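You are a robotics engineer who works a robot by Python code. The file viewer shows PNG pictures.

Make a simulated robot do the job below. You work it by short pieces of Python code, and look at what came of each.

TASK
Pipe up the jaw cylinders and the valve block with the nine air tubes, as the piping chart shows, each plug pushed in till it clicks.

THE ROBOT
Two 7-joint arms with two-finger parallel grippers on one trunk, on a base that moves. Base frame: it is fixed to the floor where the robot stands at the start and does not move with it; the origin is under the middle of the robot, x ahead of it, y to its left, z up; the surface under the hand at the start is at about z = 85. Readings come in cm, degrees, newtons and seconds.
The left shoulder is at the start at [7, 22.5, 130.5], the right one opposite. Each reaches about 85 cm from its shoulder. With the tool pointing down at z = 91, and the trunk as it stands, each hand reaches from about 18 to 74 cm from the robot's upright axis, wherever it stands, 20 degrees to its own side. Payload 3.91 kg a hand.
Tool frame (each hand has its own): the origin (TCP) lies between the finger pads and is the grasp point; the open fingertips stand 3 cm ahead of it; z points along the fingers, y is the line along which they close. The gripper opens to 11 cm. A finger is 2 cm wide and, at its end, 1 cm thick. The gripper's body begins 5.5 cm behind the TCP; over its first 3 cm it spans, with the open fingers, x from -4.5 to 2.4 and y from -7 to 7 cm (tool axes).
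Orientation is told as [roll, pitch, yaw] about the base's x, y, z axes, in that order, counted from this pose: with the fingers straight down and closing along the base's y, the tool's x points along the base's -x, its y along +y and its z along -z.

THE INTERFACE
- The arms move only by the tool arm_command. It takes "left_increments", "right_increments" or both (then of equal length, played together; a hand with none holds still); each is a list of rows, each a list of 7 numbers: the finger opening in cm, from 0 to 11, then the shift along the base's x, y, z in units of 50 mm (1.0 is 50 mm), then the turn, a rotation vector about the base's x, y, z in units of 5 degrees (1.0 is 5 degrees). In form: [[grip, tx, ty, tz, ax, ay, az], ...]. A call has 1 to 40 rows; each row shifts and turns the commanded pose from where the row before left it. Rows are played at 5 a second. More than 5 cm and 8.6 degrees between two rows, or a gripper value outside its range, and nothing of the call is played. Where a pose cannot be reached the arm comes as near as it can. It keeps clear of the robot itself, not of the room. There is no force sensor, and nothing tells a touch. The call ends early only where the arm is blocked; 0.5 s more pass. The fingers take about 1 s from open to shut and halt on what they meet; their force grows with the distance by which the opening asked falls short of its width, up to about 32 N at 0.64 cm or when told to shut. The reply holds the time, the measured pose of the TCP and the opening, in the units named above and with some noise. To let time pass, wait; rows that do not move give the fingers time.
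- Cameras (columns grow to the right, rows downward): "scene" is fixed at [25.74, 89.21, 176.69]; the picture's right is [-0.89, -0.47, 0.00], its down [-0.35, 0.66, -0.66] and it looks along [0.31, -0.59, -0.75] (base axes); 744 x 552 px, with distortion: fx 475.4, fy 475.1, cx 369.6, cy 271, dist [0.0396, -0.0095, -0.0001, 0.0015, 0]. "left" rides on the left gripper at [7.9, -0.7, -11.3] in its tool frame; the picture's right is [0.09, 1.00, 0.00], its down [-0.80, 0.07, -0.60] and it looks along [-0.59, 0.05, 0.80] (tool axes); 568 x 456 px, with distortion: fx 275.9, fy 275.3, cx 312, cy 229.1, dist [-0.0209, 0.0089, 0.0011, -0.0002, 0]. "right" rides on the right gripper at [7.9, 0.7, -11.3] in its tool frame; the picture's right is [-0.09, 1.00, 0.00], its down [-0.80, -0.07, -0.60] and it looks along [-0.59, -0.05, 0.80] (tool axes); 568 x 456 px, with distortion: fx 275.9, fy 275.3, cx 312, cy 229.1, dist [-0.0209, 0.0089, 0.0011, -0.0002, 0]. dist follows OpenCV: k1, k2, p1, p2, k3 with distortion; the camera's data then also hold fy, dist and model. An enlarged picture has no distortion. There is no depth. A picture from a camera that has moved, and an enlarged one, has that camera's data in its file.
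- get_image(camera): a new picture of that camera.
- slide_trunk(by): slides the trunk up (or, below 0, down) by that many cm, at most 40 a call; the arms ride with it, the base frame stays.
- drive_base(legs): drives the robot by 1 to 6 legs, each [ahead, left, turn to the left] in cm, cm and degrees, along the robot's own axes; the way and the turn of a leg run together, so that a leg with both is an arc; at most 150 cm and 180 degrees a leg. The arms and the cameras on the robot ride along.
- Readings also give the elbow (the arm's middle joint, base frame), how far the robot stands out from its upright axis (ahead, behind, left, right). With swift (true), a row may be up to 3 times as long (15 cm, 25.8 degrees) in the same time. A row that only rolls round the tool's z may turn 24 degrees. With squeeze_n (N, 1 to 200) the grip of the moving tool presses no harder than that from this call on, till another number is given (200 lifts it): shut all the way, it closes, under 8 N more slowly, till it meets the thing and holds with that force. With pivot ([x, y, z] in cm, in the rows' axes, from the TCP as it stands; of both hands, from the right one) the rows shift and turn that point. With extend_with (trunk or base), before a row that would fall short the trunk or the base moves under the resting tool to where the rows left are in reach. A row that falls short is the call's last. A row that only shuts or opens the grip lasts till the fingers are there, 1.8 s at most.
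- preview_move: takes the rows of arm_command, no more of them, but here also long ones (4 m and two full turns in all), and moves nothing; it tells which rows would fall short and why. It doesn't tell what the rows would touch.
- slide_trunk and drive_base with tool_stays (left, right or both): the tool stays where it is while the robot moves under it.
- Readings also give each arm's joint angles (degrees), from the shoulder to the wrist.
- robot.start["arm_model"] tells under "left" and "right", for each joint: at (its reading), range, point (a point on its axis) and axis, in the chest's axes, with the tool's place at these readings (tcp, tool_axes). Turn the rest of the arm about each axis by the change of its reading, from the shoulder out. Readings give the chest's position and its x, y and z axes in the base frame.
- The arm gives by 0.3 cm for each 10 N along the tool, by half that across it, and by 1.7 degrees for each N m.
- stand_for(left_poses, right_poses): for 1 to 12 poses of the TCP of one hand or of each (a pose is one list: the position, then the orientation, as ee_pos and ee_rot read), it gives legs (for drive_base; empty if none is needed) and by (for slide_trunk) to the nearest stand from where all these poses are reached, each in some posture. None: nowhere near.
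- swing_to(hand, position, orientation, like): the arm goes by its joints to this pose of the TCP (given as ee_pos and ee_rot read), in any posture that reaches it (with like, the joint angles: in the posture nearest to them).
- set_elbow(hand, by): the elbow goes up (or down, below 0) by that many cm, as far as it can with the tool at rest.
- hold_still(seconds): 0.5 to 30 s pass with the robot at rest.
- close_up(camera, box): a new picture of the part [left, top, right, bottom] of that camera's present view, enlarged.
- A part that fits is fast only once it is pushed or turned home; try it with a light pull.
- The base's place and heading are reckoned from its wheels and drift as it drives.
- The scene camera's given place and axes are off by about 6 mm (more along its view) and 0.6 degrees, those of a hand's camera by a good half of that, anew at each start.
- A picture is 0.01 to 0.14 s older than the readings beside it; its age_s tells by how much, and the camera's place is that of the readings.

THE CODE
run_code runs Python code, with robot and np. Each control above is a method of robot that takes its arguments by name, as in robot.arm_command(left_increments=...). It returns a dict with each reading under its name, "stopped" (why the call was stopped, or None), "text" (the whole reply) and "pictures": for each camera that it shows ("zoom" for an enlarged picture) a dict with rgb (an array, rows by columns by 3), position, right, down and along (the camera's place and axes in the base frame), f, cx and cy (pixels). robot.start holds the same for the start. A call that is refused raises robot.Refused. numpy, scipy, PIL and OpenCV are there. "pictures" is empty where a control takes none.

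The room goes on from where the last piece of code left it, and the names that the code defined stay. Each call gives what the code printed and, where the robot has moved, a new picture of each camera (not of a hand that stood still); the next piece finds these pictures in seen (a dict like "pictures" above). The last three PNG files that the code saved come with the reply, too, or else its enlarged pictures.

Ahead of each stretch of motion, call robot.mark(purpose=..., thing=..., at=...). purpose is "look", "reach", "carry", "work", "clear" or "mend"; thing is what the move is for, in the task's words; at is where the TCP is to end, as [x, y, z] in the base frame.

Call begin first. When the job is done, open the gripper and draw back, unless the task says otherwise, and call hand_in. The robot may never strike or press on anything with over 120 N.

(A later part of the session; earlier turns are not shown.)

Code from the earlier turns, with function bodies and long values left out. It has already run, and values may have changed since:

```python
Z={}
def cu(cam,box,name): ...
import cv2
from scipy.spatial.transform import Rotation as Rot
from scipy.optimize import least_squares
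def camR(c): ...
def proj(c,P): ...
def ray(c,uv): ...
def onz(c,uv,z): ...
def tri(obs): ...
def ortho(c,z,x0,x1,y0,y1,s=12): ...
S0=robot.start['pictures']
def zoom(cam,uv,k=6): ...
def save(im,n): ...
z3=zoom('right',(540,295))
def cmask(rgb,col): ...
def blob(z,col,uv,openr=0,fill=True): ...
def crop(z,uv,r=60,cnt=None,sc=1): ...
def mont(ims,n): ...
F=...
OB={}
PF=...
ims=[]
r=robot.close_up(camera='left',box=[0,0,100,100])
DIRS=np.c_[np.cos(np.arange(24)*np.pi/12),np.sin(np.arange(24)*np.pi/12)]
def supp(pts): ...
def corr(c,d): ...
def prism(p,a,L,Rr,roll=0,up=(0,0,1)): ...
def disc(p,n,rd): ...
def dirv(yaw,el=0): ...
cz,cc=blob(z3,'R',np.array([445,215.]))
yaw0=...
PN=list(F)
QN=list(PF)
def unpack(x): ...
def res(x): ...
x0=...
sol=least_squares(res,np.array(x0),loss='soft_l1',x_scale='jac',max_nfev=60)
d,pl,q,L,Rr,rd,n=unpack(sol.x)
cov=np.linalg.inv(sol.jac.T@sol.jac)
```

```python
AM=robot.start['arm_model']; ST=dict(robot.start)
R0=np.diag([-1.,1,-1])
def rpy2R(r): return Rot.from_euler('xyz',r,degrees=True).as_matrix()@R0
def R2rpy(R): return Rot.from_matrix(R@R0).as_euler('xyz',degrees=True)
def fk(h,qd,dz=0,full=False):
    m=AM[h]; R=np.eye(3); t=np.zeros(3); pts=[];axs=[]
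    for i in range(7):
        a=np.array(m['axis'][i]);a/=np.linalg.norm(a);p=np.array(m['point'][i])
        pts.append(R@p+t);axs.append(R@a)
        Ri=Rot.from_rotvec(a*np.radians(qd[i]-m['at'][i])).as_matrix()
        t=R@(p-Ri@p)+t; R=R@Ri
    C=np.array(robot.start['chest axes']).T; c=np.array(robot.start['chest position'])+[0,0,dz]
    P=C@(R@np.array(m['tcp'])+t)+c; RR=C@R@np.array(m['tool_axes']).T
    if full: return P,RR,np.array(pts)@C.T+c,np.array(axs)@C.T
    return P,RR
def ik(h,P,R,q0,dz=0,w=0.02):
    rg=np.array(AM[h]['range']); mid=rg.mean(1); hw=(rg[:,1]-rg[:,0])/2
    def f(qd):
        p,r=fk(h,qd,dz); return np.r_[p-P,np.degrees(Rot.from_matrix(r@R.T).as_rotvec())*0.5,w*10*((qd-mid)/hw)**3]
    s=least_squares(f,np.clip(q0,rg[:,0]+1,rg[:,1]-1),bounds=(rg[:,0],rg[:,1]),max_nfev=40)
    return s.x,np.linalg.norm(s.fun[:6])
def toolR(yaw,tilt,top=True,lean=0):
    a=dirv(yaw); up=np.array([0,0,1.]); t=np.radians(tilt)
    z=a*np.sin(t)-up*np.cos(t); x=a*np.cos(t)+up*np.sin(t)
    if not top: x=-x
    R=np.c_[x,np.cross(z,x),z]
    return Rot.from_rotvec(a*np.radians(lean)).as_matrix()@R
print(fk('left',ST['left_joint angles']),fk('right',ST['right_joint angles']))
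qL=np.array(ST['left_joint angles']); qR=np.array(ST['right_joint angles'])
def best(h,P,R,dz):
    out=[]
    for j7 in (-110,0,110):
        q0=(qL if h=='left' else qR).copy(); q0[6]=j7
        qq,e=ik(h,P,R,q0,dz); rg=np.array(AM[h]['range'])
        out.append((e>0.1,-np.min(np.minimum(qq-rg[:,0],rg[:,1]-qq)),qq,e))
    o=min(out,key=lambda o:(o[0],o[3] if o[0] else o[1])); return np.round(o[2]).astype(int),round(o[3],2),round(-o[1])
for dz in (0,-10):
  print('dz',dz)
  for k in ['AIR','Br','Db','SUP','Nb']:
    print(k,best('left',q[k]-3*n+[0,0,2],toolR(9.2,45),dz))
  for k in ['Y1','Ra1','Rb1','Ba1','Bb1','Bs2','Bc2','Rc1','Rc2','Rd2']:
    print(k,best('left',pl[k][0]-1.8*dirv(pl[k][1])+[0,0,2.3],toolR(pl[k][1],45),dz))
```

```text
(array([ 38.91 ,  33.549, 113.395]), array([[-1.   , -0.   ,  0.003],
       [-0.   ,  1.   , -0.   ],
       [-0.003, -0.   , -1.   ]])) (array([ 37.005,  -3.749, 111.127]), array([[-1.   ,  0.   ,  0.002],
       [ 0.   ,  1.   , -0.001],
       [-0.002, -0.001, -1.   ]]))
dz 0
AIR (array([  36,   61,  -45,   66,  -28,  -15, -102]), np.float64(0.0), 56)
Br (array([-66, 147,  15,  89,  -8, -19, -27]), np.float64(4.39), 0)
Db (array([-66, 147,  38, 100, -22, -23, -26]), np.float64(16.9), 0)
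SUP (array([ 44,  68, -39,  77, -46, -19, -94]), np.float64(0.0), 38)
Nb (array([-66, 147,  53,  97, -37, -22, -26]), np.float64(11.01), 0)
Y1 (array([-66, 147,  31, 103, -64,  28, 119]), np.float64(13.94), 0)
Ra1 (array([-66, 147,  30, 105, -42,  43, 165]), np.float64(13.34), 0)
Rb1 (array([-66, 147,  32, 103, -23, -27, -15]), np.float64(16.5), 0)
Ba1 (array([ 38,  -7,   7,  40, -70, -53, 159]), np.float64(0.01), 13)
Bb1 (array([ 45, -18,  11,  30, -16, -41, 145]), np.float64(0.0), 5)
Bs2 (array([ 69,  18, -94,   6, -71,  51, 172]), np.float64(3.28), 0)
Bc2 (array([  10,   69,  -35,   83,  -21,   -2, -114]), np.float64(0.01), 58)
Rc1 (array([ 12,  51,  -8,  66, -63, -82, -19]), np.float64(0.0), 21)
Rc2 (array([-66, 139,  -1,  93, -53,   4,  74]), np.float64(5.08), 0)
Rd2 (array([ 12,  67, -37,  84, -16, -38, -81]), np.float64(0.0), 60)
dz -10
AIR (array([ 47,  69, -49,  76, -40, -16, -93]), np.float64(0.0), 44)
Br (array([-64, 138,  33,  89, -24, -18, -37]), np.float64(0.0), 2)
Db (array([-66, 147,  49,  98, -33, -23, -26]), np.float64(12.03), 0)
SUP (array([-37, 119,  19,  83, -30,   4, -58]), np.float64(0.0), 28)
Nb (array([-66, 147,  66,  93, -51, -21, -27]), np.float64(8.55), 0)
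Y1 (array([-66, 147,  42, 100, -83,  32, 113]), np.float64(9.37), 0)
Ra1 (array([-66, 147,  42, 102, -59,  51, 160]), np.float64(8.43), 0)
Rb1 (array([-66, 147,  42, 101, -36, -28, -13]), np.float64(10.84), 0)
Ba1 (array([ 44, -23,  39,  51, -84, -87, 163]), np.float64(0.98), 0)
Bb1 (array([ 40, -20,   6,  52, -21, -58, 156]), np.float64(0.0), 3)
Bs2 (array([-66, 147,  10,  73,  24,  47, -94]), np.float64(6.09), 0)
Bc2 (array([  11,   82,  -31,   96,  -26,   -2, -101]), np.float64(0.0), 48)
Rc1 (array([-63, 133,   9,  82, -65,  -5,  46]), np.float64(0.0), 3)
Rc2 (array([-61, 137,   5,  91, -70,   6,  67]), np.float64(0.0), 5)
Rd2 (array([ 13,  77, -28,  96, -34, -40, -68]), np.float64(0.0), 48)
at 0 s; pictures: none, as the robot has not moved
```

```python
_C=np.array(robot.start['chest axes']).T; _c=np.array(robot.start['chest position'])
_M={h:dict(A=np.array(AM[h]['axis'])/np.linalg.norm(AM[h]['axis'],axis=1)[:,None],P=np.array(AM[h]['point']),at=np.array(AM[h]['at']),rg=np.array(AM[h]['range']),tcp=np.array(AM[h]['tcp']),T=np.array(AM[h]['tool_axes']).T) for h in AM}
def _sk(a): return np.array([[0,-a[2],a[1]],[a[2],0,-a[0]],[-a[1],a[0],0]])
for h in _M: _M[h]['K']=[_sk(a) for a in _M[h]['A']]; _M[h]['K2']=[k@k for k in _M[h]['K']]
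def bfk(h,Q,dz=0):
    m=_M[h]; N=len(Q); R=np.tile(_C,(N,1,1)); t=np.tile(_c+[0,0,dz],(N,1)); pts=np.zeros((N,7,3)); axs=np.zeros((N,7,3))
    th=np.radians(Q-m['at'])
    for i in range(7):
        p=m['P'][i]; pts[:,i]=R@p+t; axs[:,i]=R@m['A'][i]
        Ri=np.eye(3)+np.sin(th[:,i])[:,None,None]*m['K'][i]+(1-np.cos(th[:,i]))[:,None,None]*m['K2'][i]
        R=R@Ri; t=pts[:,i]-R@p
    return R@m['tcp']+t,R@m['T'],pts,axs
def bik(h,P,R,Q,dz=0,it=60,cen=0.0):
    rg=_M[h]['rg']; Q=np.array(Q,float).reshape(-1,7).copy(); mid=rg.mean(1); hw=(rg[:,1]-rg[:,0])/2
    for k in range(it):
        p,r,pts,axs=bfk(h,Q,dz)
        e=np.c_[P-p,25*Rot.from_matrix(R@r.transpose(0,2,1)).as_rotvec()]
        J=np.concatenate([np.cross(axs,p[:,None]-pts),25*axs],2).transpose(0,2,1)
        def step(J):
            Ji=J.transpose(0,2,1)@np.linalg.inv(J@J.transpose(0,2,1)+np.eye(6)*(2 if k<it-10 else .1))
            dq=(Ji@e[...,None])[...,0]
            if cen and k<it-6:
                g=-cen*((Q-mid)/hw)**3; dq+=g-(Ji@(J@g[...,None]))[...,0]
            return dq
        dq=step(J); lock=((Q<=rg[:,0]+1e-6)&(dq<0))|((Q>=rg[:,1]-1e-6)&(dq>0))
        if lock.any(): dq=step(J*(~lock)[:,None,:])*(~lock)
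        dq=np.degrees(dq); dq/=np.maximum(1,np.abs(dq).max(1)/15)[:,None]
        Q=np.clip(Q+dq,rg[:,0],rg[:,1])
    p,r,pts,axs=bfk(h,Q,dz)
    err=np.linalg.norm(np.c_[P-p,25*Rot.from_matrix(R@r.transpose(0,2,1)).as_rotvec()],axis=1)
    return Q,err,np.minimum(Q-rg[:,0],rg[:,1]-Q).min(1),pts
rng=np.random.default_rng(0)
def best(h,P,R,dz,N=40):
    rg=_M[h]['rg']; Q,e,mg,pts=bik(h,P,R,rng.uniform(rg[:,0],rg[:,1],(N,7)),dz,cen=0.1)
    i=np.argmax(np.where(e<0.1,mg,-e)); return f"{np.round(Q[i]).astype(int)} e{e[i]:.1f} m{mg[i]:.0f} el{np.round(pts[i,3]).astype(int)}"
for dz in (0,-10):
  print('dz',dz)
  for k in ['AIR','Br','Db','SUP','Nb']:
    print(k,*[best(h,q[k]-3*n+[0,0,2],toolR(9.2,45),dz) for h in ('left','right')])
  for k in ['Y1','Ra1','Rb1','Ba1','Bb1','Bs2','Bc2','Rc1','Rc2','Rd2']:
    print(k,*[best(h,pl[k][0]-1.8*dirv(pl[k][1])+[0,0,2.3],toolR(pl[k][1],45),dz) for h in ('left','right')])
```

```text
dz 0
AIR [ 59  66 -83  67 -21  -9 -86] e0.0 m63 el[ 19  49 123] [  51  -23  -80   48    0  -41 -103] e24.0 m0 el[ 28  -9 114]
Br [ 60  53 -81  78 -25 -32 -78] e0.0 m59 el[ 24  45 121] [ 56 -23 -78  36  -9 -45 -99] e10.7 m0 el[ 30  -9 116]
Db [ 60  15 -75  59 -27 -52 -79] e0.0 m38 el[ 33  28 116] [ 60  -4 -74  41 -21 -41 -97] e0.0 m19 el[ 33 -18 116]
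SUP [ 86  74 -96  79 -36 -10 -79] e0.0 m48 el[ 17  51 130] [ 66 -23 -79  46 -26 -50 -78] e24.1 m0 el[ 32  -9 120]
Nb [ 59  15 -52  70 -44 -67 -83] e0.0 m38 el[ 33  29 116] [ 74   1 -73  53 -46 -45 -76] e0.0 m24 el[ 36 -21 123]
Y1 [  89  -23  142   66   52   62 -162] e0.0 m0 el[ 35  12 129] [  78  -23 -147   39    6   62 -119] e4.8 m0 el[ 33 -10 123]
Ra1 [  81    5 -134   51  -83   55  129] e0.0 m1 el[ 36  24 124] [  87  -23 -147   49  -28   72 -172] e5.8 m0 el[ 34 -10 127]
Rb1 [ 59  21 -85  65 -29 -56 -60] e0.0 m44 el[ 32  32 116] [  56   -8  -79   38  -15  -34 -103] e0.0 m15 el[ 31 -16 114]
Ba1 [  71   19 -104   57  -30   26 -129] e0.0 m42 el[ 34  30 120] [ 54 -23 -56  17   1 -97 -52] e1.2 m0 el[ 29  -9 115]
Bb1 [  67   -1 -102   29  -21   10 -103] e0.0 m22 el[ 35  20 119] [ 60 -22 -64   5   0 -63 -81] e1.8 m1 el[ 31 -10 118]
Bs2 [ 55   4  52  23  11 -92  51] e0.0 m21 el[ 32  26 115] [ 47 -23 -59  40  -8 -93 -37] e20.4 m0 el[ 27  -9 113]
Bc2 [  17   71  -46   84  -17   -1 -110] e0.0 m60 el[ 12  51 121] [ 46 -23 -85  46  -3 -67 -81] e20.6 m0 el[ 27  -9 112]
Rc1 [  7  49  -2  70 -51 -85 -32] e0.0 m30 el[ 12  45 111] [  40  -23  -79   45  -31   -8 -159] e26.3 m0 el[ 25  -9 110]
Rc2 [ 84  -5 131  86  13  26 124] e0.0 m16 el[ 37  22 126] [ 28 -23 -66  54 -35 -23 172] e22.1 m0 el[ 20  -9 107]
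Rd2 [  8  65 -31  84 -16 -39 -85] e0.0 m60 el[ 11  49 117] [ 52 -23 -96  47  -9 -33 -98] e20.2 m0 el[ 28  -9 114]
dz -10
AIR [ 79  73 -92  77 -32 -10 -81] e0.0 m52 el[ 18  51 118] [ 56 -23 -79  51  -8 -47 -98] e22.8 m0 el[ 30  -9 106]
Br [ 78  58 -89  87 -40 -31 -65] e0.0 m44 el[ 24  47 117] [  61  -23  -62   38  -19  -60 -101] e12.5 m0 el[ 31  -9 108]
Db [ 61  16 -59  68 -42 -62 -79] e0.0 m39 el[ 33  29 107] [ 70   0 -72  52 -39 -46 -83] e0.0 m23 el[ 35 -21 111]
SUP [ 95  74 -89  79 -52 -10 -80] e0.0 m32 el[ 17  51 121] [ 67 -23 -69  53 -17 -56 -93] e22.8 m0 el[ 32  -9 111]
Nb [ 58   6 -31  73 -50 -82 -95] e0.0 m29 el[ 33  25 106] [ 90  -1 -79  52 -61 -35 -60] e0.0 m22 el[ 37 -20 121]
Y1 [ 104    9 -147   76  -84   47  105] e1.2 m0 el[ 36  26 126] [  92  -23 -138   47   -2   72 -118] e3.6 m0 el[ 34  -9 120]
Ra1 [  97   12 -132   70  -84   58  136] e0.0 m0 el[ 37  28 123] [  76  -23 -147   24   67  109  -82] e2.7 m0 el[ 33 -10 112]
Rb1 [ 51  24 -59  79 -36 -70 -75] e0.0 m45 el[ 29  33 104] [ 66  -2 -79  55 -33 -42 -87] e0.0 m21 el[ 34 -20 109]
Ba1 [  81   26 -101   72  -36   24 -122] e0.0 m46 el[ 34  34 116] [  55  -15  -55   39   -1 -115  -55] e0.0 m0 el[ 31 -13 105]
Bb1 [  76   10  -92   50  -33    0 -101] e0.0 m33 el[ 36  26 113] [ 60  -9 -60  35  -4 -83 -84] e0.0 m14 el[ 33 -16 107]
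Bs2 [  89   36 -128   47  -26   63 -135] e0.0 m19 el[ 32  39 119] [  52  -23  -59   47    1 -101  -48] e19.2 m0 el[ 29  -9 105]
Bc2 [  11   82  -31   96  -26   -2 -101] e0.0 m48 el[ 10  52 116] [ 53 -23 -82  55  -9 -78 -80] e19.5 m0 el[ 29  -9 105]
Rc1 [ 95  -4 124  90  12  19 101] e0.0 m19 el[ 37  22 122] [  57  -23  -87   53  -30   -6 -134] e24.1 m0 el[ 30  -9 106]
Rc2 [100  -8 130  99  10  28 113] e0.0 m15 el[ 37  20 125] [ 28 -23 -62  63 -40 -29 172] e21.9 m0 el[21 -9 97]
Rd2 [ -4  51   9  96 -36 -51 -99] e0.0 m48 el[  8  46 102] [  51  -23  -82   50  -13  -41 -108] e19.0 m0 el[ 28  -9 104]
at 0 s; pictures: none, as the robot has not moved
```

```python
for k in ['Y1','Y2','Ra1','Ra2','Rc2']:
  for tl in (30,38,45):
    for dz in (0,12):
      print(k,tl,dz,best('left',pl[k][0]-1.5*dirv(pl[k][1])+[0,0,2.4],toolR(pl[k][1],tl),dz,N=60))
cu('scene',[420,150,550,310],'a')
cu('scene',[500,40,620,200],'b')
```

```text
Y1 30 0 [  85   25 -122   73  -84   15  107] e0.0 m0 el[ 35  34 127]
Y1 30 12 [  13    7  -14   66    0 -106  -20] e0.0 m9 el[ 16  26 114]
Y1 38 0 [  86   13 -135   64  -84   29  104] e0.0 m0 el[ 36  28 127]
Y1 38 12 [  61  -11  118   26   76   43 -132] e0.0 m8 el[ 33  18 127]
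Y1 45 0 [  91  -23  145   69   47   62 -167] e0.0 m0 el[ 35  12 129]
Y1 45 12 [  25    5  -20   46    0 -112  -18] e0.0 m3 el[ 21  25 116]
Y2 30 0 [  86   21 -124   78  -82   17  114] e0.0 m2 el[ 35  32 127]
Y2 30 12 [  11    6  -19   69    5 -107  -20] e0.0 m8 el[ 15  25 114]
Y2 38 0 [  86   11 -132   68  -84   28  110] e0.0 m0 el[ 37  27 127]
Y2 38 12 [  16    4  -21   60    3 -111  -18] e0.0 m4 el[ 17  24 114]
Y2 45 0 [  86    0 -146   59  -84   44  105] e0.0 m0 el[ 37  22 127]
Y2 45 12 [  62  -12  141   27   64   68 -139] e0.0 m6 el[ 33  18 127]
Ra1 30 0 [  79   24 -111   74  -80   22  144] e0.0 m4 el[ 35  33 124]
Ra1 30 12 [  13   -6   -7   65   12 -107    2] e0.0 m8 el[ 15  19 114]
Ra1 38 0 [  83   15 -123   65  -78   39  140] e0.0 m6 el[ 36  29 126]
Ra1 38 12 [  65   -2 -140   31  -69   53  132] e0.0 m7 el[ 33  20 129]
Ra1 45 0 [  81    7 -133   53  -83   54  130] e0.0 m1 el[ 36  25 125]
Ra1 45 12 [  37   -4   19   19  -57 -109   61] e0.0 m6 el[ 27  21 120]
Ra2 30 0 [  77   19 -108   70  -80   22  150] e0.0 m4 el[ 35  30 124]
Ra2 30 12 [  14  -10   -7   61   12 -106    9] e0.0 m9 el[ 16  17 114]
Ra2 38 0 [  79   12 -116   59  -82   36  143] e0.0 m2 el[ 36  27 124]
Ra2 38 12 [ 40  -5  12  16 -72 -97  81] e0.0 m12 el[ 28  20 121]
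Ra2 45 0 [  80    3 -130   48  -83   55  135] e0.0 m1 el[ 36  22 124]
Ra2 45 12 [  36   -8   18   22  -47 -107   58] e0.0 m8 el[ 26  19 120]
Rc2 30 0 [ 84  -2 122  88  34  14 126] e0.0 m21 el[ 37  23 126]
Rc2 30 12 [  0  37   8  63 -44 -77 -27] e0.0 m38 el[  9  41 119]
Rc2 38 0 [ 84  -4 126  87  24  20 126] e0.0 m19 el[ 37  22 126]
Rc2 38 12 [  7  41  -6  57 -50 -79 -14] e0.0 m34 el[ 12  42 120]
Rc2 45 0 [ 84  -5 130  86  14  26 125] e0.0 m17 el[ 37  22 126]
Rc2 45 12 [ 11  41 -15  53 -49 -82 -10] e0.0 m33 el[ 13  42 121]
at 0 s; pictures: a.png, b.png
```

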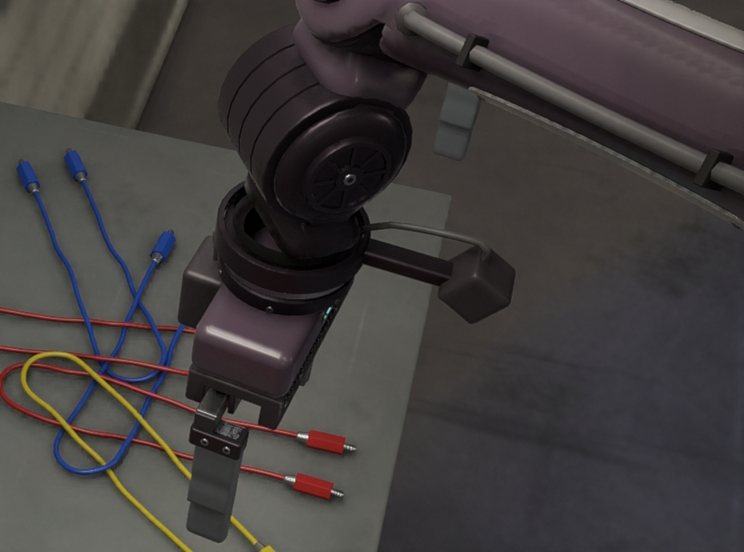

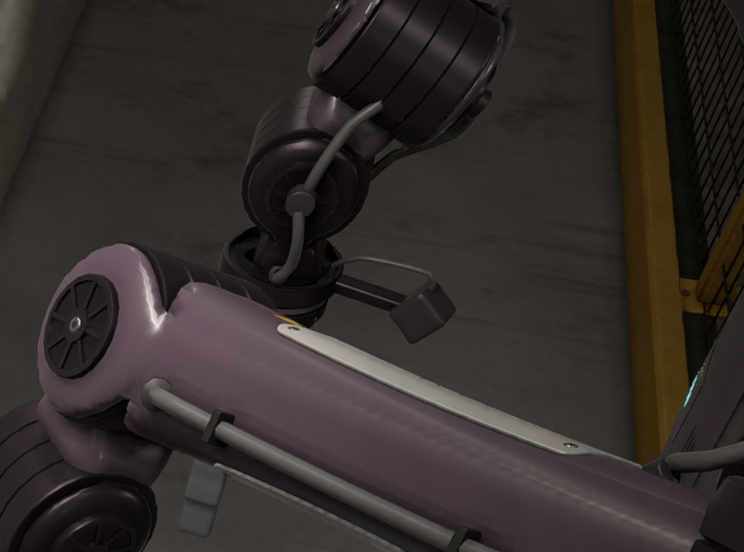

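```python
CAL={k:v.copy() for k,v in d.items()}
za=corr(Z['a'],CAL['scene']); Pl=np.array(ST['left_ee_pos']); Rl=rpy2R(ST['left_ee_rot'])
def ontool(c,uv,y,P=Pl,R=Rl):
    o,v=ray(c,uv); o=R.T@(o-P); v=R.T@v; return o+v*(y-o[1])/v[1]
for nm,uv,y in [('cam a',(439,291),.8),('cam b',(475,323),.8),('cam c',(512,303),.8),('cam d',(474,268),.8),('cam top',(516,277),-2.2),('cam top2',(482,243),-2.2),
  ('body',(192,360),7),('body',(285,380),7),('rail',(187,395),7),('rail',(278,428),7),('lump',(180,315),2),('lump',(186,270),2),('tipL',(186,530),6.2),('tipR',(224,542),6.2)]:
    print(nm,ontool(za,uv,y))
zz=zoom('scene',(441,288)); zc=corr(zz,CAL['scene']); im=cv2.resize(zz['rgb'],None,fx=2,fy=2,interpolation=cv2.INTER_CUBIC)
for y in (5.5,6.5):
    pts=np.array([[-1,y,-2],[-1,y,3],[1,y,3],[1,y,-2]])@Rl.T+Pl
    cv2.polylines(im,[(proj(zc,pts)*2+.5).astype(np.int32)],False,(0,255,0) if y<6 else (255,128,0),1)
save(im[300:900,500:1000],'a')
zz=zoom('left',(200,200),4); zc=corr(zz,CAL['left']); im=zz['rgb'].copy()
for y in (-5.5,-6.5):
    pts=np.array([[-1,y,-2],[-1,y,3],[1,y,3],[1,y,-2]])@Rl.T+Pl
    cv2.polylines(im,[(proj(zc,pts)).astype(np.int32)],False,(0,255,0) if y>-6 else (255,128,0),1)
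zz=zoom('left',(435,215),4); zc=corr(zz,CAL['left']); im2=zz['rgb'].copy()
for y in (5.5,6.5):
    pts=np.array([[-1,y,-2],[-1,y,3],[1,y,3],[1,y,-2]])@Rl.T+Pl
    cv2.polylines(im2,[(proj(zc,pts)).astype(np.int32)],False,(0,255,0) if y<6 else (255,128,0),1)
save(np.hstack([im,im2]),'b')
```

```text
cam a [  7.206   0.8   -12.945]
cam b [  9.089   0.8   -11.81 ]
cam c [ 10.304   0.8   -13.635]
cam d [  8.345   0.8   -14.862]
cam top [  9.941  -2.2   -12.42 ]
cam top2 [  8.086  -2.2   -13.704]
body [ -1.662   7.    -10.011]
body [  2.646   7.    -10.871]
rail [-1.67   7.    -7.627]
rail [ 2.771  7.    -7.686]
lump [-4.104  2.    -7.181]
lump [ -4.088   2.    -10.223]
tipL [-0.987  6.2    3.292]
tipR [1.074 6.2   3.036]
at 0 s; pictures: a.png, b.png
```

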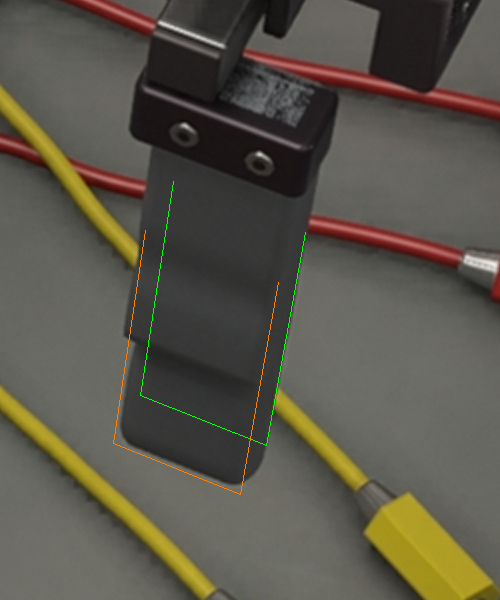

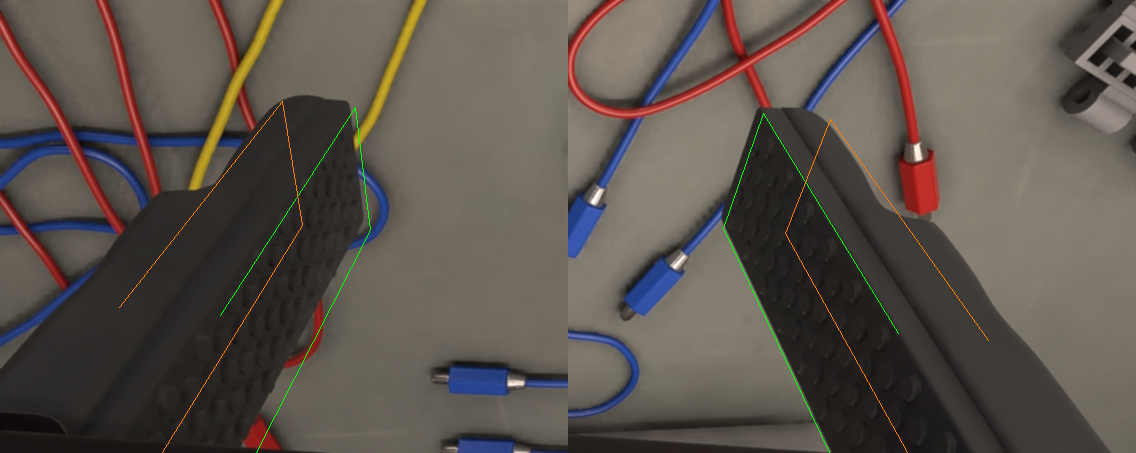

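```python
from scipy.interpolate import PchipInterpolator
# pose = [x,y,z,yaw,tilt]; yaw is the heading of the held plug, unwrapped
CMD=dict(p=np.array(ST['left_ee_pos'],float),R=rpy2R(ST['left_ee_rot']),w=np.r_[ST['left_ee_pos'],180.,0.,0.],g=11.0)
def wR(w):
    R=toolR(w[3],w[4]); 
    return Rot.from_rotvec(dirv(w[3])*np.radians(w[5])).as_matrix()@R if len(w)>5 and w[5] else R
def plan(wps,grip=None,v=4.0,om=8.0,acc=3,start=None,nmin=1):
    s0=start or CMD
    W=np.array([s0['w']]+[np.r_[w,0.] if len(w)==5 else np.array(w,float) for w in wps],float)
    seg=np.maximum(np.linalg.norm(np.diff(W[:,:3],axis=0),axis=1)/v,np.linalg.norm(np.diff(W[:,3:],axis=0),axis=1)/om)+1e-3
    f=PchipInterpolator(np.r_[0,np.cumsum(seg)],W); u=np.linspace(0,seg.sum(),600); D=f(u)
    Rs=Rot.from_matrix([wR(w) for w in D])
    ds=np.maximum(np.linalg.norm(np.diff(D[:,:3],axis=0),axis=1)/v,np.degrees((Rs[1:]*Rs[:-1].inv()).magnitude())/om)+1e-9
    S=np.r_[0,np.cumsum(ds)]; N=nmin
    while True:
        i=np.arange(N); pr=np.minimum(1,np.minimum(i+1,N-i)/acc)
        if pr.sum()>=S[-1]: break
        N+=1
    ws=f(np.interp(np.cumsum(pr)/pr.sum()*S[-1],S,u)); rows=[]; p,R=s0['p'],s0['R']; g0=s0['g']; g1=g0 if grip is None else grip
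    for j,w in enumerate(ws):
        R2=wR(w); g=g0+(g1-g0)*min(1,(j+1)/max(1,min(6,N-1)))
        rows.append([float(g)]+list((w[:3]-p)/5)+list(np.degrees(Rot.from_matrix(R2@R.T).as_rotvec())/5)); p,R=w[:3],R2
    return [[float(x) for x in r] for r in rows],dict(p=p.copy(),R=R,w=W[-1],g=g1),ws
def coarse(wps,start=None):
    s=start or CMD; rows,e,ws=plan(wps,v=9,om=22,acc=1,start=s); return rows
def prev(wps):
    rows=coarse(wps); r=robot.preview_move(left_increments=rows); print(len(rows),r['text']); return r
TZ=84.92
def graspw(p,yaw,tilt=35,clear=0.1,back=0.0,tz=None):
    # TCP for a plug centred at p: lower pad corner 'clear' over the bench, front corner 0.35 behind the plug's shoulder
    t=np.radians(tilt); fwd=1.05*np.cos(t)+3.05*np.sin(t); dn=1.0*np.sin(t)+3.02*np.cos(t)
    P=np.array(p,float)+dirv(yaw)*(1.27-0.35-fwd-back); P[2]=(tz or TZ)+clear+dn
    return np.r_[P,yaw,tilt]
def up(w,dz,back=0): 
    w=np.array(w,float).copy(); w[2]+=dz; w[:3]-=back*dirv(w[3]); return w
g=graspw(pl['Bs2'][0],-72); print(g)
way=[[47,34,110,95,15],[56,31,105,9,35],up(g,7)-[1,0,0,0,0],g]
r=prev(way)
r=prev(way+[up(g,8),[45,45,112,-30,35],[60,30,95,9,35],[67.6,29.2,93.4,9,35]])
print(r.keys())
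```

```text
[ 62.93   25.748  88.067 -72.     35.   ]
13 left hand would fall short: row 12, 13 (row 12: joint 1, 2 at its end (1 is at the shoulder); short by 1.3 cm and 6.0 degrees; another posture of the arm reaches the last pose; with extend_with the robot looks for a place from which the rows are in reach)
22 left hand would fall short: row 12, 13, 14, 22 (row 12: joint 1, 2 at its end (1 is at the shoulder); short by 1.2 cm and 5.0 degrees; another posture of the arm reaches the last pose; with extend_with the robot looks for a place from which the rows are in reach)
dict_keys(['stopped', 'text', 'left hand would fall short', 'pictures'])
at 0 s; pictures: scene
```

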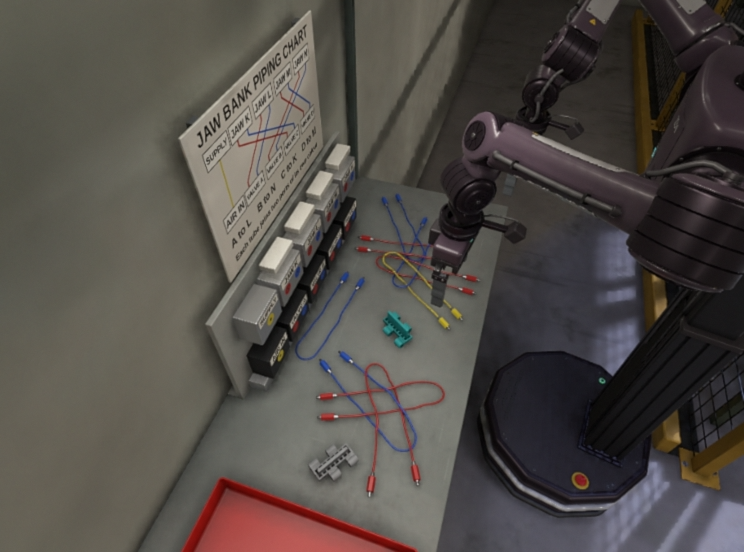

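```python
def postures(w,dz=0,N=80,h='left'):
    rg=_M[h]['rg']; Q,e,mg,pts=bik(h,np.array(w[:3],float),wR(w),rng.uniform(rg[:,0],rg[:,1],(N,7)),dz,cen=0.1)
    out=[]
    for i in np.argsort(-mg):
        if e[i]<0.1 and all(np.abs(Q[i]-o).max()>15 for o in out): out.append(Q[i]); print(np.round(Q[i]).astype(int),round(mg[i]),np.round(pts[i,3]))
        if len(out)>5: break
    return out
w1=[55,31,105,9,35]
o=postures(w1); print(); postures(g)
T=np.linspace(0,1,13)[:,None]; Q=qL+(o[0]-qL)*T; P,R,pts,_=bfk('left',Q)
for p,r,pt in zip(P,R,pts): print(np.round(p),np.round(r[:,2],2),'cam',np.round(p+r@[9,0,-13]),'wr',np.round(pt[5]),'el',np.round(pt[3]))
```

```text
[ 90  68 -96 111 -61 -29 -44] 23 [ 20.  50. 130.]
[ 13   8  -2 112  48 -92 144] 23 [ 16.  27. 102.]
[ 77  68 -81 110 -64 -32 -47] 20 [ 20.  50. 128.]
[-47 129  28 113 -39 -17 -29] 18 [ 23.  45. 143.]
[  17   -5   25  112  -56  -92 -143] 18 [ 18.  21. 102.]
[ 63  66 -64 110 -68 -35 -50] 16 [ 20.  49. 125.]

[  76   37 -110   49  -37   37 -136] 36 [ 31.  39. 124.]
[ 44   4  44  39 -58 -82 131] 26 [ 29.  26. 110.]
[ 42  -7  48  53 -22 -91  95] 16 [ 28.  21. 109.]
[ 53  -7  47  41  54 -84  27] 16 [ 32.  20. 113.]
[ 61  -4  61  31  68 -71  10] 16 [ 34.  22. 117.]
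[ 47  -8  44  48  38 -89  43] 15 [ 30.  20. 111.]
[ 39.  34. 113.] [ 0. -0. -1.] cam [ 30.  34. 126.] wr [ 39.  34. 132.] el [ 14.  47. 146.]
[ 40.  37. 113.] [ 0.09 -0.01 -1.  ] cam [ 30.  38. 125.] wr [ 38.  37. 132.] el [ 11.  49. 145.]
[ 40.  40. 113.] [ 0.16 -0.02 -0.99] cam [ 30.  43. 124.] wr [ 37.  40. 131.] el [  9.  50. 143.]
[ 41.  41. 111.] [ 0.22 -0.03 -0.97] cam [ 30.  46. 122.] wr [ 36.  42. 130.] el [  7.  51. 140.]
[ 41.  42. 110.] [ 0.27 -0.04 -0.96] cam [ 31.  49. 120.] wr [ 36.  43. 128.] el [  7.  52. 138.]
[ 42.  42. 108.] [ 0.32 -0.06 -0.95] cam [ 33.  50. 118.] wr [ 36.  43. 126.] el [  7.  52. 135.]
[ 44.  41. 107.] [ 0.35 -0.07 -0.93] cam [ 36.  50. 117.] wr [ 37.  42. 124.] el [  7.  53. 133.]
[ 45.  40. 105.] [ 0.38 -0.07 -0.92] cam [ 39.  49. 116.] wr [ 38.  41. 123.] el [  9.  53. 131.]
[ 47.  38. 104.] [ 0.41 -0.07 -0.91] cam [ 43.  47. 116.] wr [ 39.  39. 121.] el [ 11.  52. 129.]
[ 49.  36. 104.] [ 0.44 -0.05 -0.9 ] cam [ 47.  44. 117.] wr [ 41.  37. 121.] el [ 13.  52. 128.]
[ 51.  34. 104.] [ 0.48 -0.02 -0.88] cam [ 50.  40. 118.] wr [ 42.  34. 120.] el [ 15.  51. 128.]
[ 53.  32. 104.] [ 0.52  0.03 -0.86] cam [ 53.  36. 119.] wr [ 43.  32. 120.] el [ 18.  51. 129.]
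[ 55.  31. 105.] [ 0.57  0.09 -0.82] cam [ 55.  31. 121.] wr [ 44.  29. 121.] el [ 20.  50. 130.]
at 0 s; pictures: none, as the robot has not moved
```

```python
LAST={}
def note(r):
    LAST.clear(); LAST.update(r)
    print('t',r['t'],'pos',r['left_ee_pos'],'rot',r['left_ee_rot'],'open',r['left_opening'],'q',np.round(r['left_joint angles']).astype(int),'STOP' if r['stopped'] else '',r['stopped'] or '')
    e=np.array(r['left_ee_pos'])-CMD['p']; er=np.degrees(Rot.from_matrix(rpy2R(r['left_ee_rot'])@CMD['R'].T).as_rotvec())
    print('   err',np.round(e,2),np.round(er,2),'base',r['robot x, y, heading'],'trunk',r['trunk travel left (down, up)'])
    ex=[k for k in r if k not in ST and k!='pictures']
    if ex: print({k:r[k] for k in ex})
def swing(w,like):
    w=np.r_[w,0.] if len(w)==5 else np.array(w,float)
    r=robot.swing_to(hand='left',position=[float(x) for x in w[:3]],orientation=[float(x) for x in R2rpy(wR(w))],like=[float(x) for x in like])
    CMD.update(p=w[:3].copy(),R=wR(w),w=w); note(r); return r
def go(wps,grip=None,hold=0,**kw):
    ex={k:kw.pop(k) for k in ('squeeze_n','extend_with') if k in kw}
    rows,e,ws=plan(wps,grip,**kw); rows+=[[e['g'],0,0,0,0,0,0]]*hold
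    assert len(rows)<=40,len(rows)
    r=robot.arm_command(left_increments=rows,**ex); CMD.update(e); note(r); return r
robot.mark(purpose='reach',thing='blue air tube, first plug',at=[float(x) for x in g[:3]])
r=swing(w1,o[0]); print(r['text'])
```

```text
t 4.9 pos [54.94, 31.05, 105.02] rot [-0.1, 35.0, -170.9] open 10.97 q [ 90  68 -96 112 -61 -29 -44]  
   err [-0.06  0.05  0.02] [0.08 0.01 0.16] base [0.02, 0.06, -0.2] trunk [-80.0, 14.0]
t: 4.9
left_ee_pos: [54.94, 31.05, 105.02]
left_ee_rot: [-0.1, 35.0, -170.9]
left_opening: 10.97
left_joint angles: [90.1, 68.2, -95.8, 112.0, -61.3, -29.3, -43.8]
left_elbow: [19.93, 49.71, 130.38]
right_ee_pos: [37.32, -3.65, 110.95]
right_ee_rot: [0.0, 0.1, -0.1]
right_opening: 11.02
right_joint angles: [125.0, 19.9, -111.6, 119.1, -66.3, 24.3, -171.9]
right_elbow: [31.08, -30.85, 146.66]
trunk travel left (down, up): [-80.0, 14.0]
robot x, y, heading: [0.02, 0.06, -0.2]
stands out: [58.4, 26.5, 56.7, 37.5]
chest position: [0.43, 0.16, 130.56]
chest axes: [[1.0, 0.0, -0.0038], [0.0, 1.0, -0.0013], [0.0038, 0.0013, 1.0]]
at 5 s; pictures: scene, left
```

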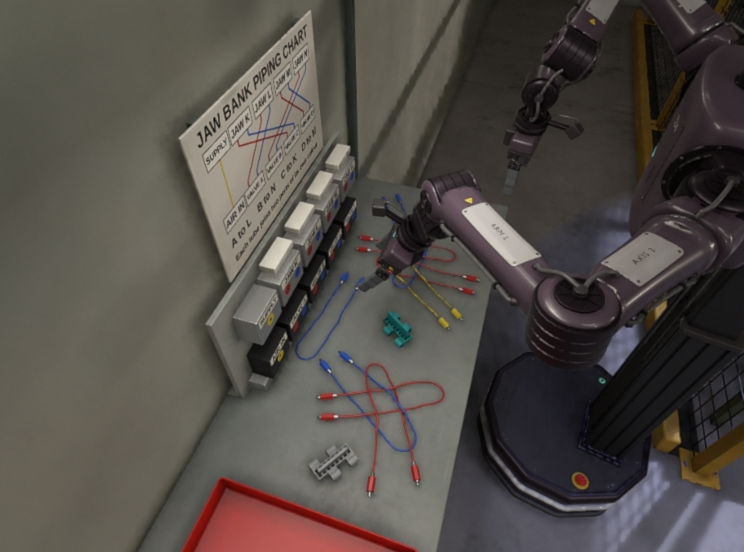

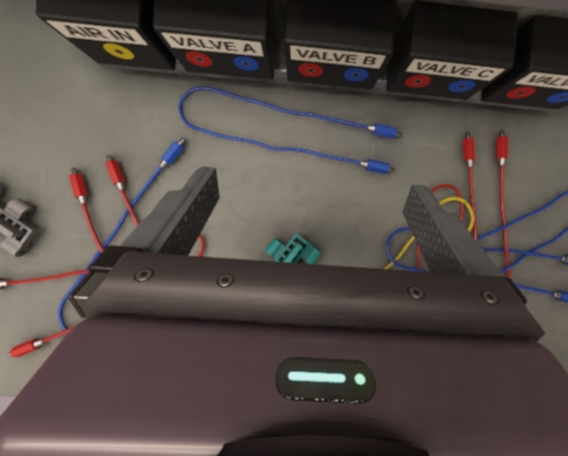

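```python
def strip(z): return {k:v for k,v in z.items() if k!='rgb'}
OBS=[dict(k=k,cam=cam,v=cam+'0',z=strip(z),s=supp(cnt)) for (k,cam),(z,c,cnt) in OB.items()]
COL=lambda k: ('Y' if k in('AIR','SUP') else k[1].upper()) if k in QN else k[0]
def look(cam,P,col,openr=9,k=6,full=None):
    c0=corr(full or robot.get_image(camera=cam)['pictures'][cam],CAL[cam]); uv=proj(c0,P)[0]
    z=zoom(cam,uv,k); u=proj(corr(z,CAL[cam]),P)[0]; c,cnt=blob(z,col,u,openr=openr)
    return z,c,cnt,u
def collect(cam,vid,names):
    full=robot.get_image(camera=cam)['pictures'][cam]; ims=[]
    for k in names:
        z,c,cnt,u=look(cam,q[k] if k in q else pl[k][0],COL(k),0 if k in q else 9,full=full)
        if c is None: print('miss',k); continue
        OBS.append(dict(k=k,cam=cam,v=vid,z=strip(z),s=supp(cnt)))
        im=crop(z,c,100,cnt); cv2.putText(im,f'{k} {np.round(c-u)}',(2,12),0,0.45,(255,255,255),1); ims.append(im)
    save(mont(ims,6),'a')
def hidw(c,p,a,V,L):
    # weight 0 for support directions whose corner is hidden by ferrule or stem
    uv=proj(c,V); sg=1 if (c['position']-p)@a>0 else -1
    e0=p+sg*a*L/2; e1=e0+sg*a*1.0; A,B=proj(c,[e0,e1]); rr=(0.26 if sg>0 else 0.40)*c['f']/((e0-c['position'])@c['along'])
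    t=np.clip((uv-A)@(B-A)/((B-A)@(B-A)+1e-9),0,1); hid=np.linalg.norm(uv-A-np.outer(t,B-A),axis=1)<rr+2
    pr=uv@DIRS.T; return pr.max(0),(~hid[pr.argmax(0)]).astype(float)
SCOL={'AIR':0,'SUP':0,'Ar':1,'Ab':2,'Br':3,'Bb':4,'Cr':5,'Cb':6,'Dr':7,'Db':8,'Kr':1,'Kb':2,'Lr':3,'Lb':4,'Mr':5,'Mb':6,'Nr':7,'Nb':8}
PAR={'scene':CAL['scene'],'left':CAL['left'],'right':CAL['right'],'geo':sol.x[18:26].copy(),'s':np.array([41.2,33.5,28.9,22.5,17.9,11.5,6.9,.5,-4.1]),'bias':np.zeros(2)}
for k in PN: PAR['p'+k]=np.r_[pl[k][0][:2],pl[k][1]]
def portpos(k,D=None):
    D=D or PAR; ge=D['geo']; return dirv(ge[4])*ge[5]+dirv(ge[4]+90)*D['s'][SCOL[k]]+[0,0,ge[6] if k[0] in 'ABCD' else ge[7]]
from scipy.sparse import lil_matrix
def bundle(show=True):
    global q,pl,n,sv,TZ
    for ob in OBS:
        if ob['cam']!='scene': PAR.setdefault('v'+ob['v'],np.zeros(6))
    keys=list(PAR); off=np.cumsum([0]+[len(PAR[k]) for k in keys]); ix={k:slice(off[i],off[i+1]) for i,k in enumerate(keys)}
    pri={'scene':[.5,.5,.8,.5,.5,.5],'left':[.3,.3,.4,.3,.3,.3],'right':[.3,.3,.4,.3,.3,.3],'bias':[1,1]}
    for k in keys:
        if k[0]=='v': pri[k]=[.04,.04,.04,.06,.06,.06]
    def one(ob,D):
        ge=D['geo']; c2=corr(ob['z'],D[ob['cam']]+(D['v'+ob['v']] if ob['cam']!='scene' else 0)); k=ob['k']
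        if k in SCOL: return supp(proj(c2,disc(portpos(k,D),dirv(ge[4]),ge[3]))),np.ones(24)
        pp=D['p'+k]; p=np.r_[pp[:2],ge[0]]; a=dirv(pp[2]); return hidw(c2,p,a,prism(p,a,ge[1],ge[2]),ge[1])
    for it in range(2):
        Wt=[one(ob,PAR)[1] for ob in OBS]
        def f(x):
            D={k:x[ix[k]] for k in keys}
            return np.concatenate([(one(ob,D)[0]+D['bias'][int(ob['k'] in SCOL)]-ob['s'])*w/2 for ob,w in zip(OBS,Wt)]+[D[k]/np.array(pri[k]) for k in pri])
        x=np.concatenate([PAR[k] for k in keys]); m=len(f(x)); Sp=lil_matrix((m,len(x)))
        for i,ob in enumerate(OBS):
            for k in [ob['cam'],'geo','bias','s' if ob['k'] in SCOL else 'p'+ob['k']]+(['v'+ob['v']] if ob['cam']!='scene' else []): Sp[24*i:24*i+24,ix[k]]=1
        j=24*len(OBS)
        for k in pri:
            for t in range(len(pri[k])): Sp[j,ix[k].start+t]=1; j+=1
        from scipy.optimize._numdiff import approx_derivative,group_columns
        Sp=Sp.tocsr(); gr=group_columns(Sp)
        for _ in range(5):
            r=f(x); J=approx_derivative(f,x,method='2-point',abs_step=1e-5,sparsity=(Sp,gr),f0=r).toarray()
            w=np.ones(m); w[:24*len(OBS)]=1/(1+r[:24*len(OBS)]**2)
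            H=J.T@(J*w[:,None])+1e-6*np.eye(len(x)); x=x-np.linalg.solve(H,J.T@(w*r))
        for k in keys: PAR[k]=x[ix[k]].copy()
    sd=np.sqrt(np.diag(np.linalg.inv(H))); r=f(x)
    for c in ('scene','left','right'): CAL[c]=PAR[c]
    q={k:portpos(k) for k in QN}; pl={k[1:]:(np.r_[PAR[k][:2],PAR['geo'][0]],PAR[k][2]) for k in keys if k[0]=='p'}
    n=dirv(PAR['geo'][4]); sv=dirv(PAR['geo'][4]+90); TZ=PAR['geo'][0]-PAR['geo'][2]*0.866
    if show:
        for k in keys:
            if k[0]!='p': print(k,PAR[k],'sd',np.round(sd[ix[k]],2) if k[0]!='v' else '')
        print('rms px',2*np.sqrt(np.mean(r**2)),'TZ',TZ,[(ob['k'],ob['v'],round(float(2*np.sqrt(np.mean(r[24*i:24*i+24]**2))),1)) for i,ob in enumerate(OBS) if np.sqrt(np.mean(r[24*i:24*i+24]**2))>0.9])
collect('left','L1',['AIR','Ar','Ab','Br','Bb','Cr','Cb','Dr','Bs1','Bs2','Rb1','Rb2','Bc2','Rd1','Rd2','Rc2'])
bundle()
```

```text
scene [-0.831 -0.084 -0.466 -0.549  0.12   0.333] sd [0.17 0.17 0.36 0.05 0.09 0.1 ]
left [-0.011  0.022  0.074 -0.088 -0.31  -0.173] sd [0.05 0.1  0.24 0.06 0.06 0.12]
right [ 0.129 -0.047 -0.128 -0.033 -0.256 -0.112] sd [0.16 0.14 0.25 0.1  0.12 0.12]
geo [ 85.525   2.588   0.684   1.232   9.067  74.157  90.89  103.89 ] sd [0.29 0.01 0.01 0.01 0.13 0.15 0.28 0.26]
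s [41.479 33.782 29.188 22.793 18.195 11.808  7.209  0.819 -3.769] sd [0.14 0.13 0.13 0.13 0.13 0.14 0.15 0.17 0.18]
bias [-0.692 -0.25 ] sd [0.22 0.16]
vleft0 [-0.002 -0.004  0.006 -0.018  0.025  0.005] sd 
vright0 [ 0.002 -0.001 -0.001 -0.001 -0.01  -0.004] sd 
vL1 [ 0.002  0.004 -0.005  0.015 -0.038 -0.012] sd 
rms px 20.38483460622823 TZ 84.93266620134229 [('Ba1', 'left0', 5.8), ('Ba2', 'left0', 5.7), ('Bb1', 'scene0', 2.0), ('Bb2', 'scene0', 2.3), ('Rc1', 'left0', 4.7), ('Rc2', 'left0', 3.7), ('Rd1', 'left0', 2.5), ('Bc2', 'L1', 174.4)]
at 5 s; pictures: a.png
```

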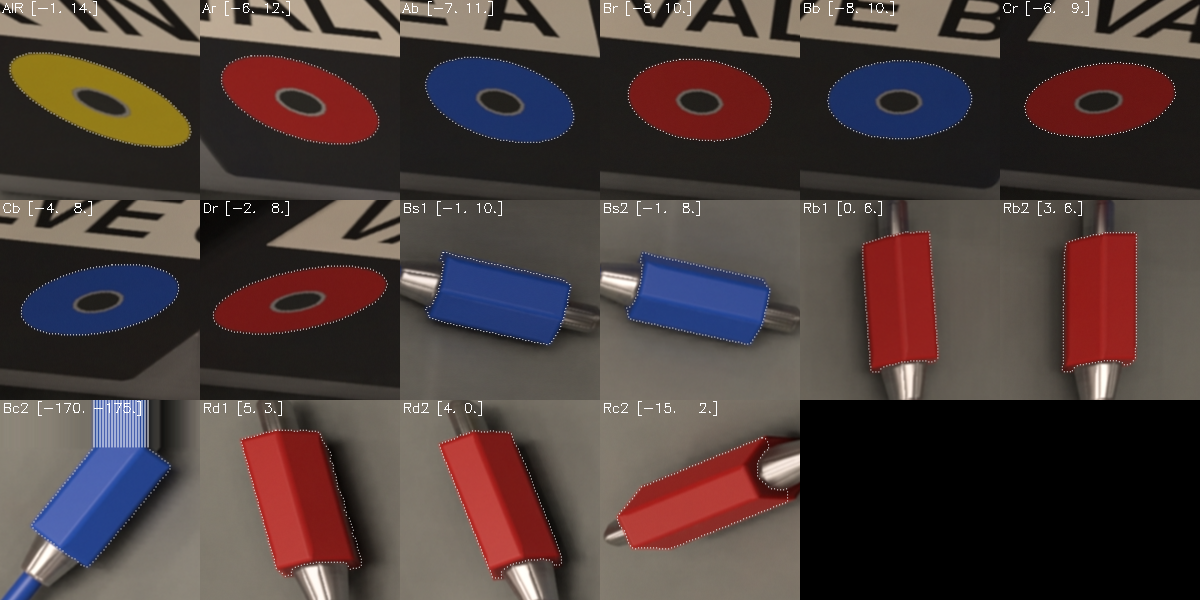

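```python
OBS=[o for o in OBS if not(o['k']=='Bc2' and o['v']=='L1')]
bundle()
g=graspw(pl['Bs2'][0],-72); print(g,pl['Bs2'])
hov=up(g,4.5)-[.6,0,0,0,0]
r=robot.preview_move(left_increments=plan([[59.5,28,100,-45,35],hov,g])[0]); print(r['text'])
if 'short' not in r['text']: go([[59.5,28,100,-45,35],hov],grip=3.4)
```

```text
scene [-0.832 -0.095 -0.447 -0.557  0.122  0.333] sd [0.17 0.17 0.36 0.05 0.09 0.1 ]
left [-0.006  0.022  0.082 -0.086 -0.316 -0.174] sd [0.05 0.1  0.24 0.06 0.06 0.12]
right [ 0.142 -0.042 -0.135 -0.031 -0.272 -0.12 ] sd [0.16 0.14 0.25 0.1  0.12 0.12]
geo [ 85.523   2.589   0.684   1.231   9.063  74.152  90.886 103.886] sd [0.29 0.01 0.01 0.01 0.13 0.15 0.28 0.26]
s [41.481 33.784 29.191 22.797 18.2   11.815  7.217  0.83  -3.757] sd [0.14 0.13 0.13 0.13 0.13 0.14 0.15 0.17 0.18]
bias [-0.712 -0.248] sd [0.22 0.16]
vleft0 [-0.002 -0.004  0.005 -0.017  0.026  0.004] sd 
vright0 [ 0.003 -0.001 -0.001 -0.001 -0.011 -0.005] sd 
vL1 [ 0.002  0.004 -0.004  0.014 -0.039 -0.011] sd 
rms px 1.5519212799957296 TZ 84.93091706192192 [('Ba1', 'scene0', 3.2), ('Ba1', 'left0', 5.8), ('Ba2', 'left0', 5.7), ('Bb1', 'scene0', 2.0), ('Bb2', 'scene0', 2.2), ('Rc1', 'left0', 4.7), ('Rc2', 'left0', 3.7), ('Rd1', 'left0', 2.5)]
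[ 62.78   25.744  88.078 -72.     35.   ] (array([63.302, 24.138, 85.523]), np.float64(-88.04141313660145))
every row is in reach
t 7.9 pos [62.05, 25.84, 92.5] rot [0.1, 35.2, 108.3] open 3.38 q [  83   44 -111   62  -39   33 -132]  
   err [-0.13  0.1  -0.08] [-0.22  0.02  0.24] base [0.02, 0.06, -0.2] trunk [-80.0, 14.0]
{"left joints allow a turn about the tool's z of": [60.0, -350.0]}
at 8 s; pictures: scene, left
```

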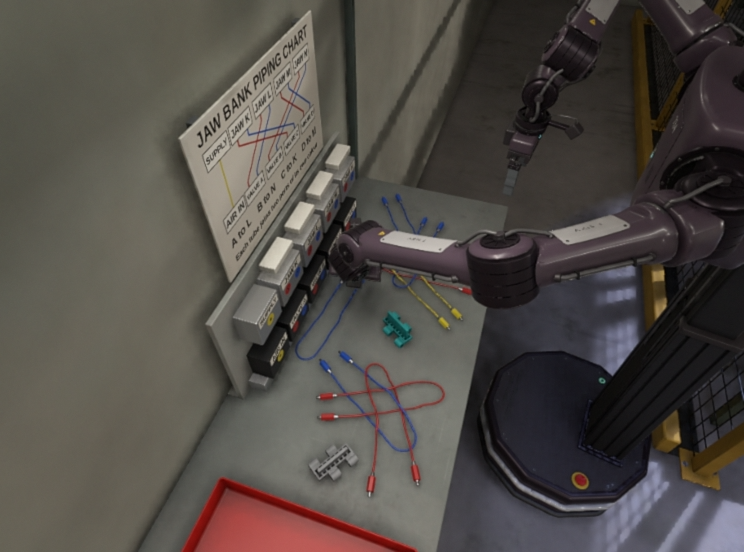

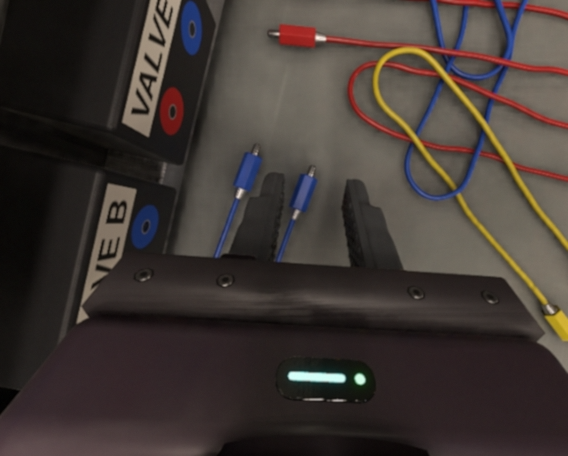

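```python
collect('left','L2',['Bb','Cr','Cb','Bs1','Bs2','Rb1'])
bundle()
def toolpts(cam,pts,r=None):
    r=r or LAST; return np.array(pts)@rpy2R(r['left_ee_rot']).T+np.array(r['left_ee_pos'])
zz=zoom('left',(312,205),3.5); zc=corr(zz,CAL['left']); im=cv2.resize(zz['rgb'],None,fx=2,fy=2,interpolation=cv2.INTER_CUBIC)
for y in (-1.69,1.69):
    cv2.polylines(im,[(proj(zc,toolpts('left',[[-1,y,-2],[-1,y,3],[1,y,3],[1,y,-2]]))*2+.5).astype(np.int32)],False,(0,255,0),1)
save(im,'b')
```

```text
scene [-0.793 -0.126 -0.598 -0.537  0.117  0.327] sd [0.14 0.12 0.25 0.04 0.08 0.09]
left [-0.012  0.055 -0.05  -0.12  -0.299 -0.187] sd [0.04 0.05 0.15 0.05 0.06 0.11]
right [ 0.093  0.012 -0.263 -0.021 -0.272 -0.136] sd [0.11 0.12 0.16 0.1  0.11 0.11]
geo [ 85.615   2.598   0.687   1.226   9.081  74.141  90.982 103.986] sd [0.15 0.01 0.   0.   0.12 0.07 0.14 0.15]
s [41.465 33.764 29.167 22.767 18.169 11.768  7.165  0.772 -3.819] sd [0.12 0.12 0.12 0.12 0.12 0.12 0.13 0.14 0.15]
bias [-0.836 -0.082] sd [0.18 0.14]
vleft0 [-0.006 -0.01   0.004  0.004  0.011  0.005] sd 
vright0 [ 0.002  0.    -0.003 -0.001 -0.011 -0.005] sd 
vL1 [ 0.009  0.001  0.003  0.032 -0.033 -0.001] sd 
vL2 [-0.004  0.01  -0.008 -0.041  0.01  -0.011] sd 
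rms px 1.522482761931365 TZ 85.01993147503576 [('Ba1', 'scene0', 3.2), ('Ba1', 'left0', 5.9), ('Ba2', 'left0', 5.8), ('Bb1', 'scene0', 2.0), ('Bb2', 'scene0', 2.2), ('Bs2', 'scene0', 1.9), ('Rc1', 'left0', 4.8), ('Rc2', 'left0', 3.9), ('Rd1', 'left0', 2.6)]
at 8 s; pictures: a.png, b.png
```

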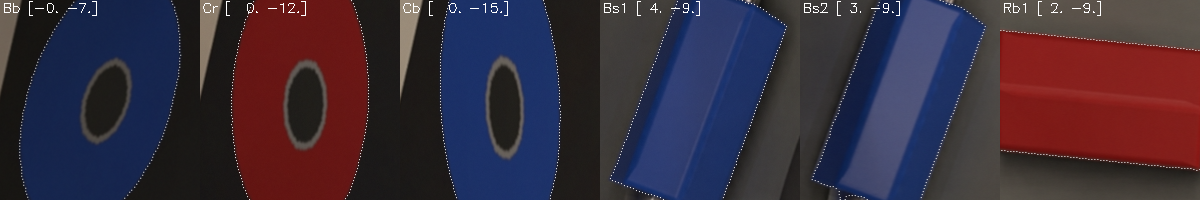

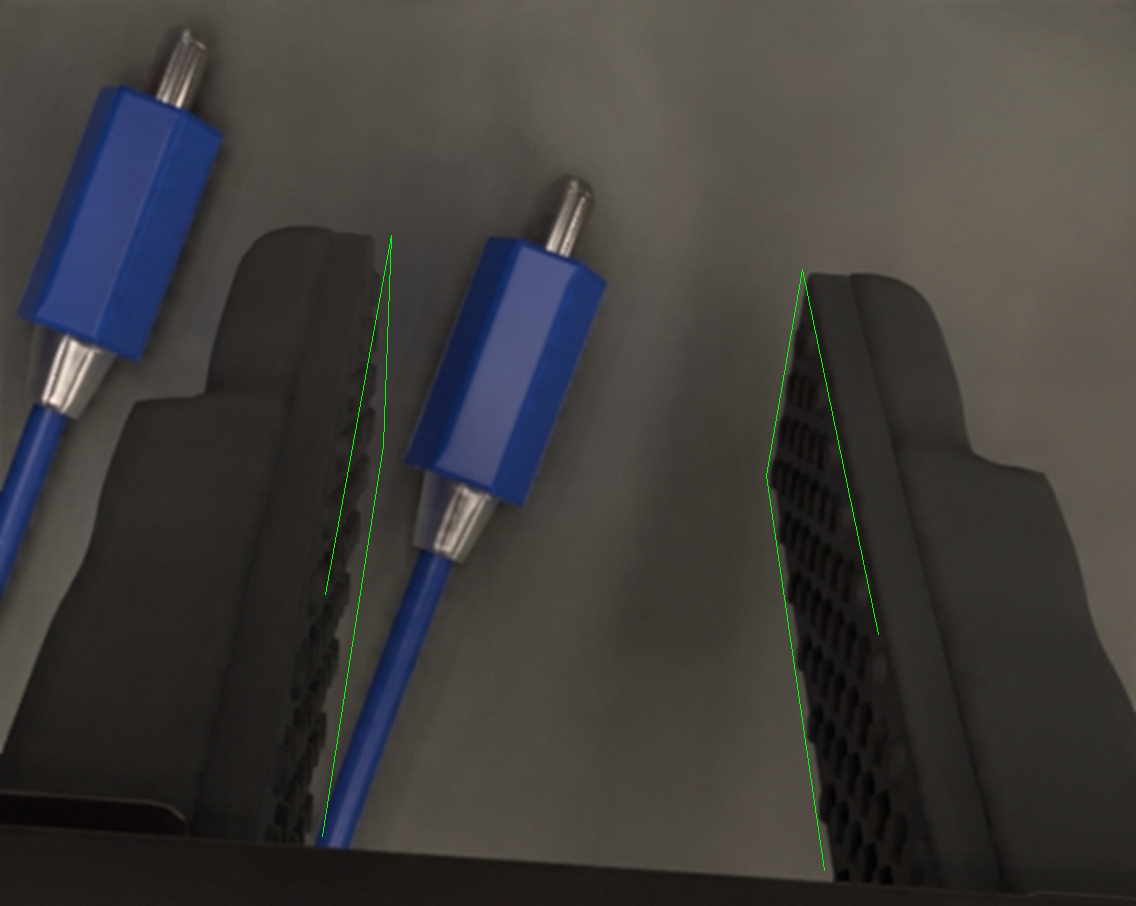

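```python
TZ=85.0
def graspw(p,yaw,tilt=35,clear=0.1,margin=0.3):
    t=np.radians(tilt); fwd=np.cos(t)+3*np.sin(t); dn=np.sin(t)+3*np.cos(t)
    P=np.array(p,float)+dirv(yaw)*(1.3-margin-fwd); P[2]=85.0+clear+dn
    return np.r_[P,yaw,tilt]
def grip(gv,nrow=1,**kw):
    r=robot.arm_command(left_increments=[[float(gv),0,0,0,0,0,0]]*nrow,**kw); CMD['g']=gv; note(r); return r
# aim at the point of the plug that the pads will hold (0.45 behind its middle)
pc=pl['Bs2'][0]-0.45*dirv(pl['Bs2'][1])+0.45*dirv(-72)
g=graspw(pc,-72,clear=0.13); print(g)
go([up(g,1.5),g],v=2.0,acc=2,hold=1)
zz=zoom('left',(312,205),4); save(zz['rgb'],'a')
```

```text
[ 62.939  25.608  88.161 -72.     35.   ]
t 9.3 pos [62.99, 25.67, 88.07] rot [0.0, 35.2, 108.3] open 3.38 q [  77   38 -111   53  -35   36 -133]  
   err [ 0.05  0.06 -0.09] [-0.19 -0.06  0.3 ] base [0.02, 0.06, -0.2] trunk [-80.0, 14.0]
{"left joints allow a turn about the tool's z of": [70.0, -360.0]}
at 9 s; pictures: scene, left, a.png
```

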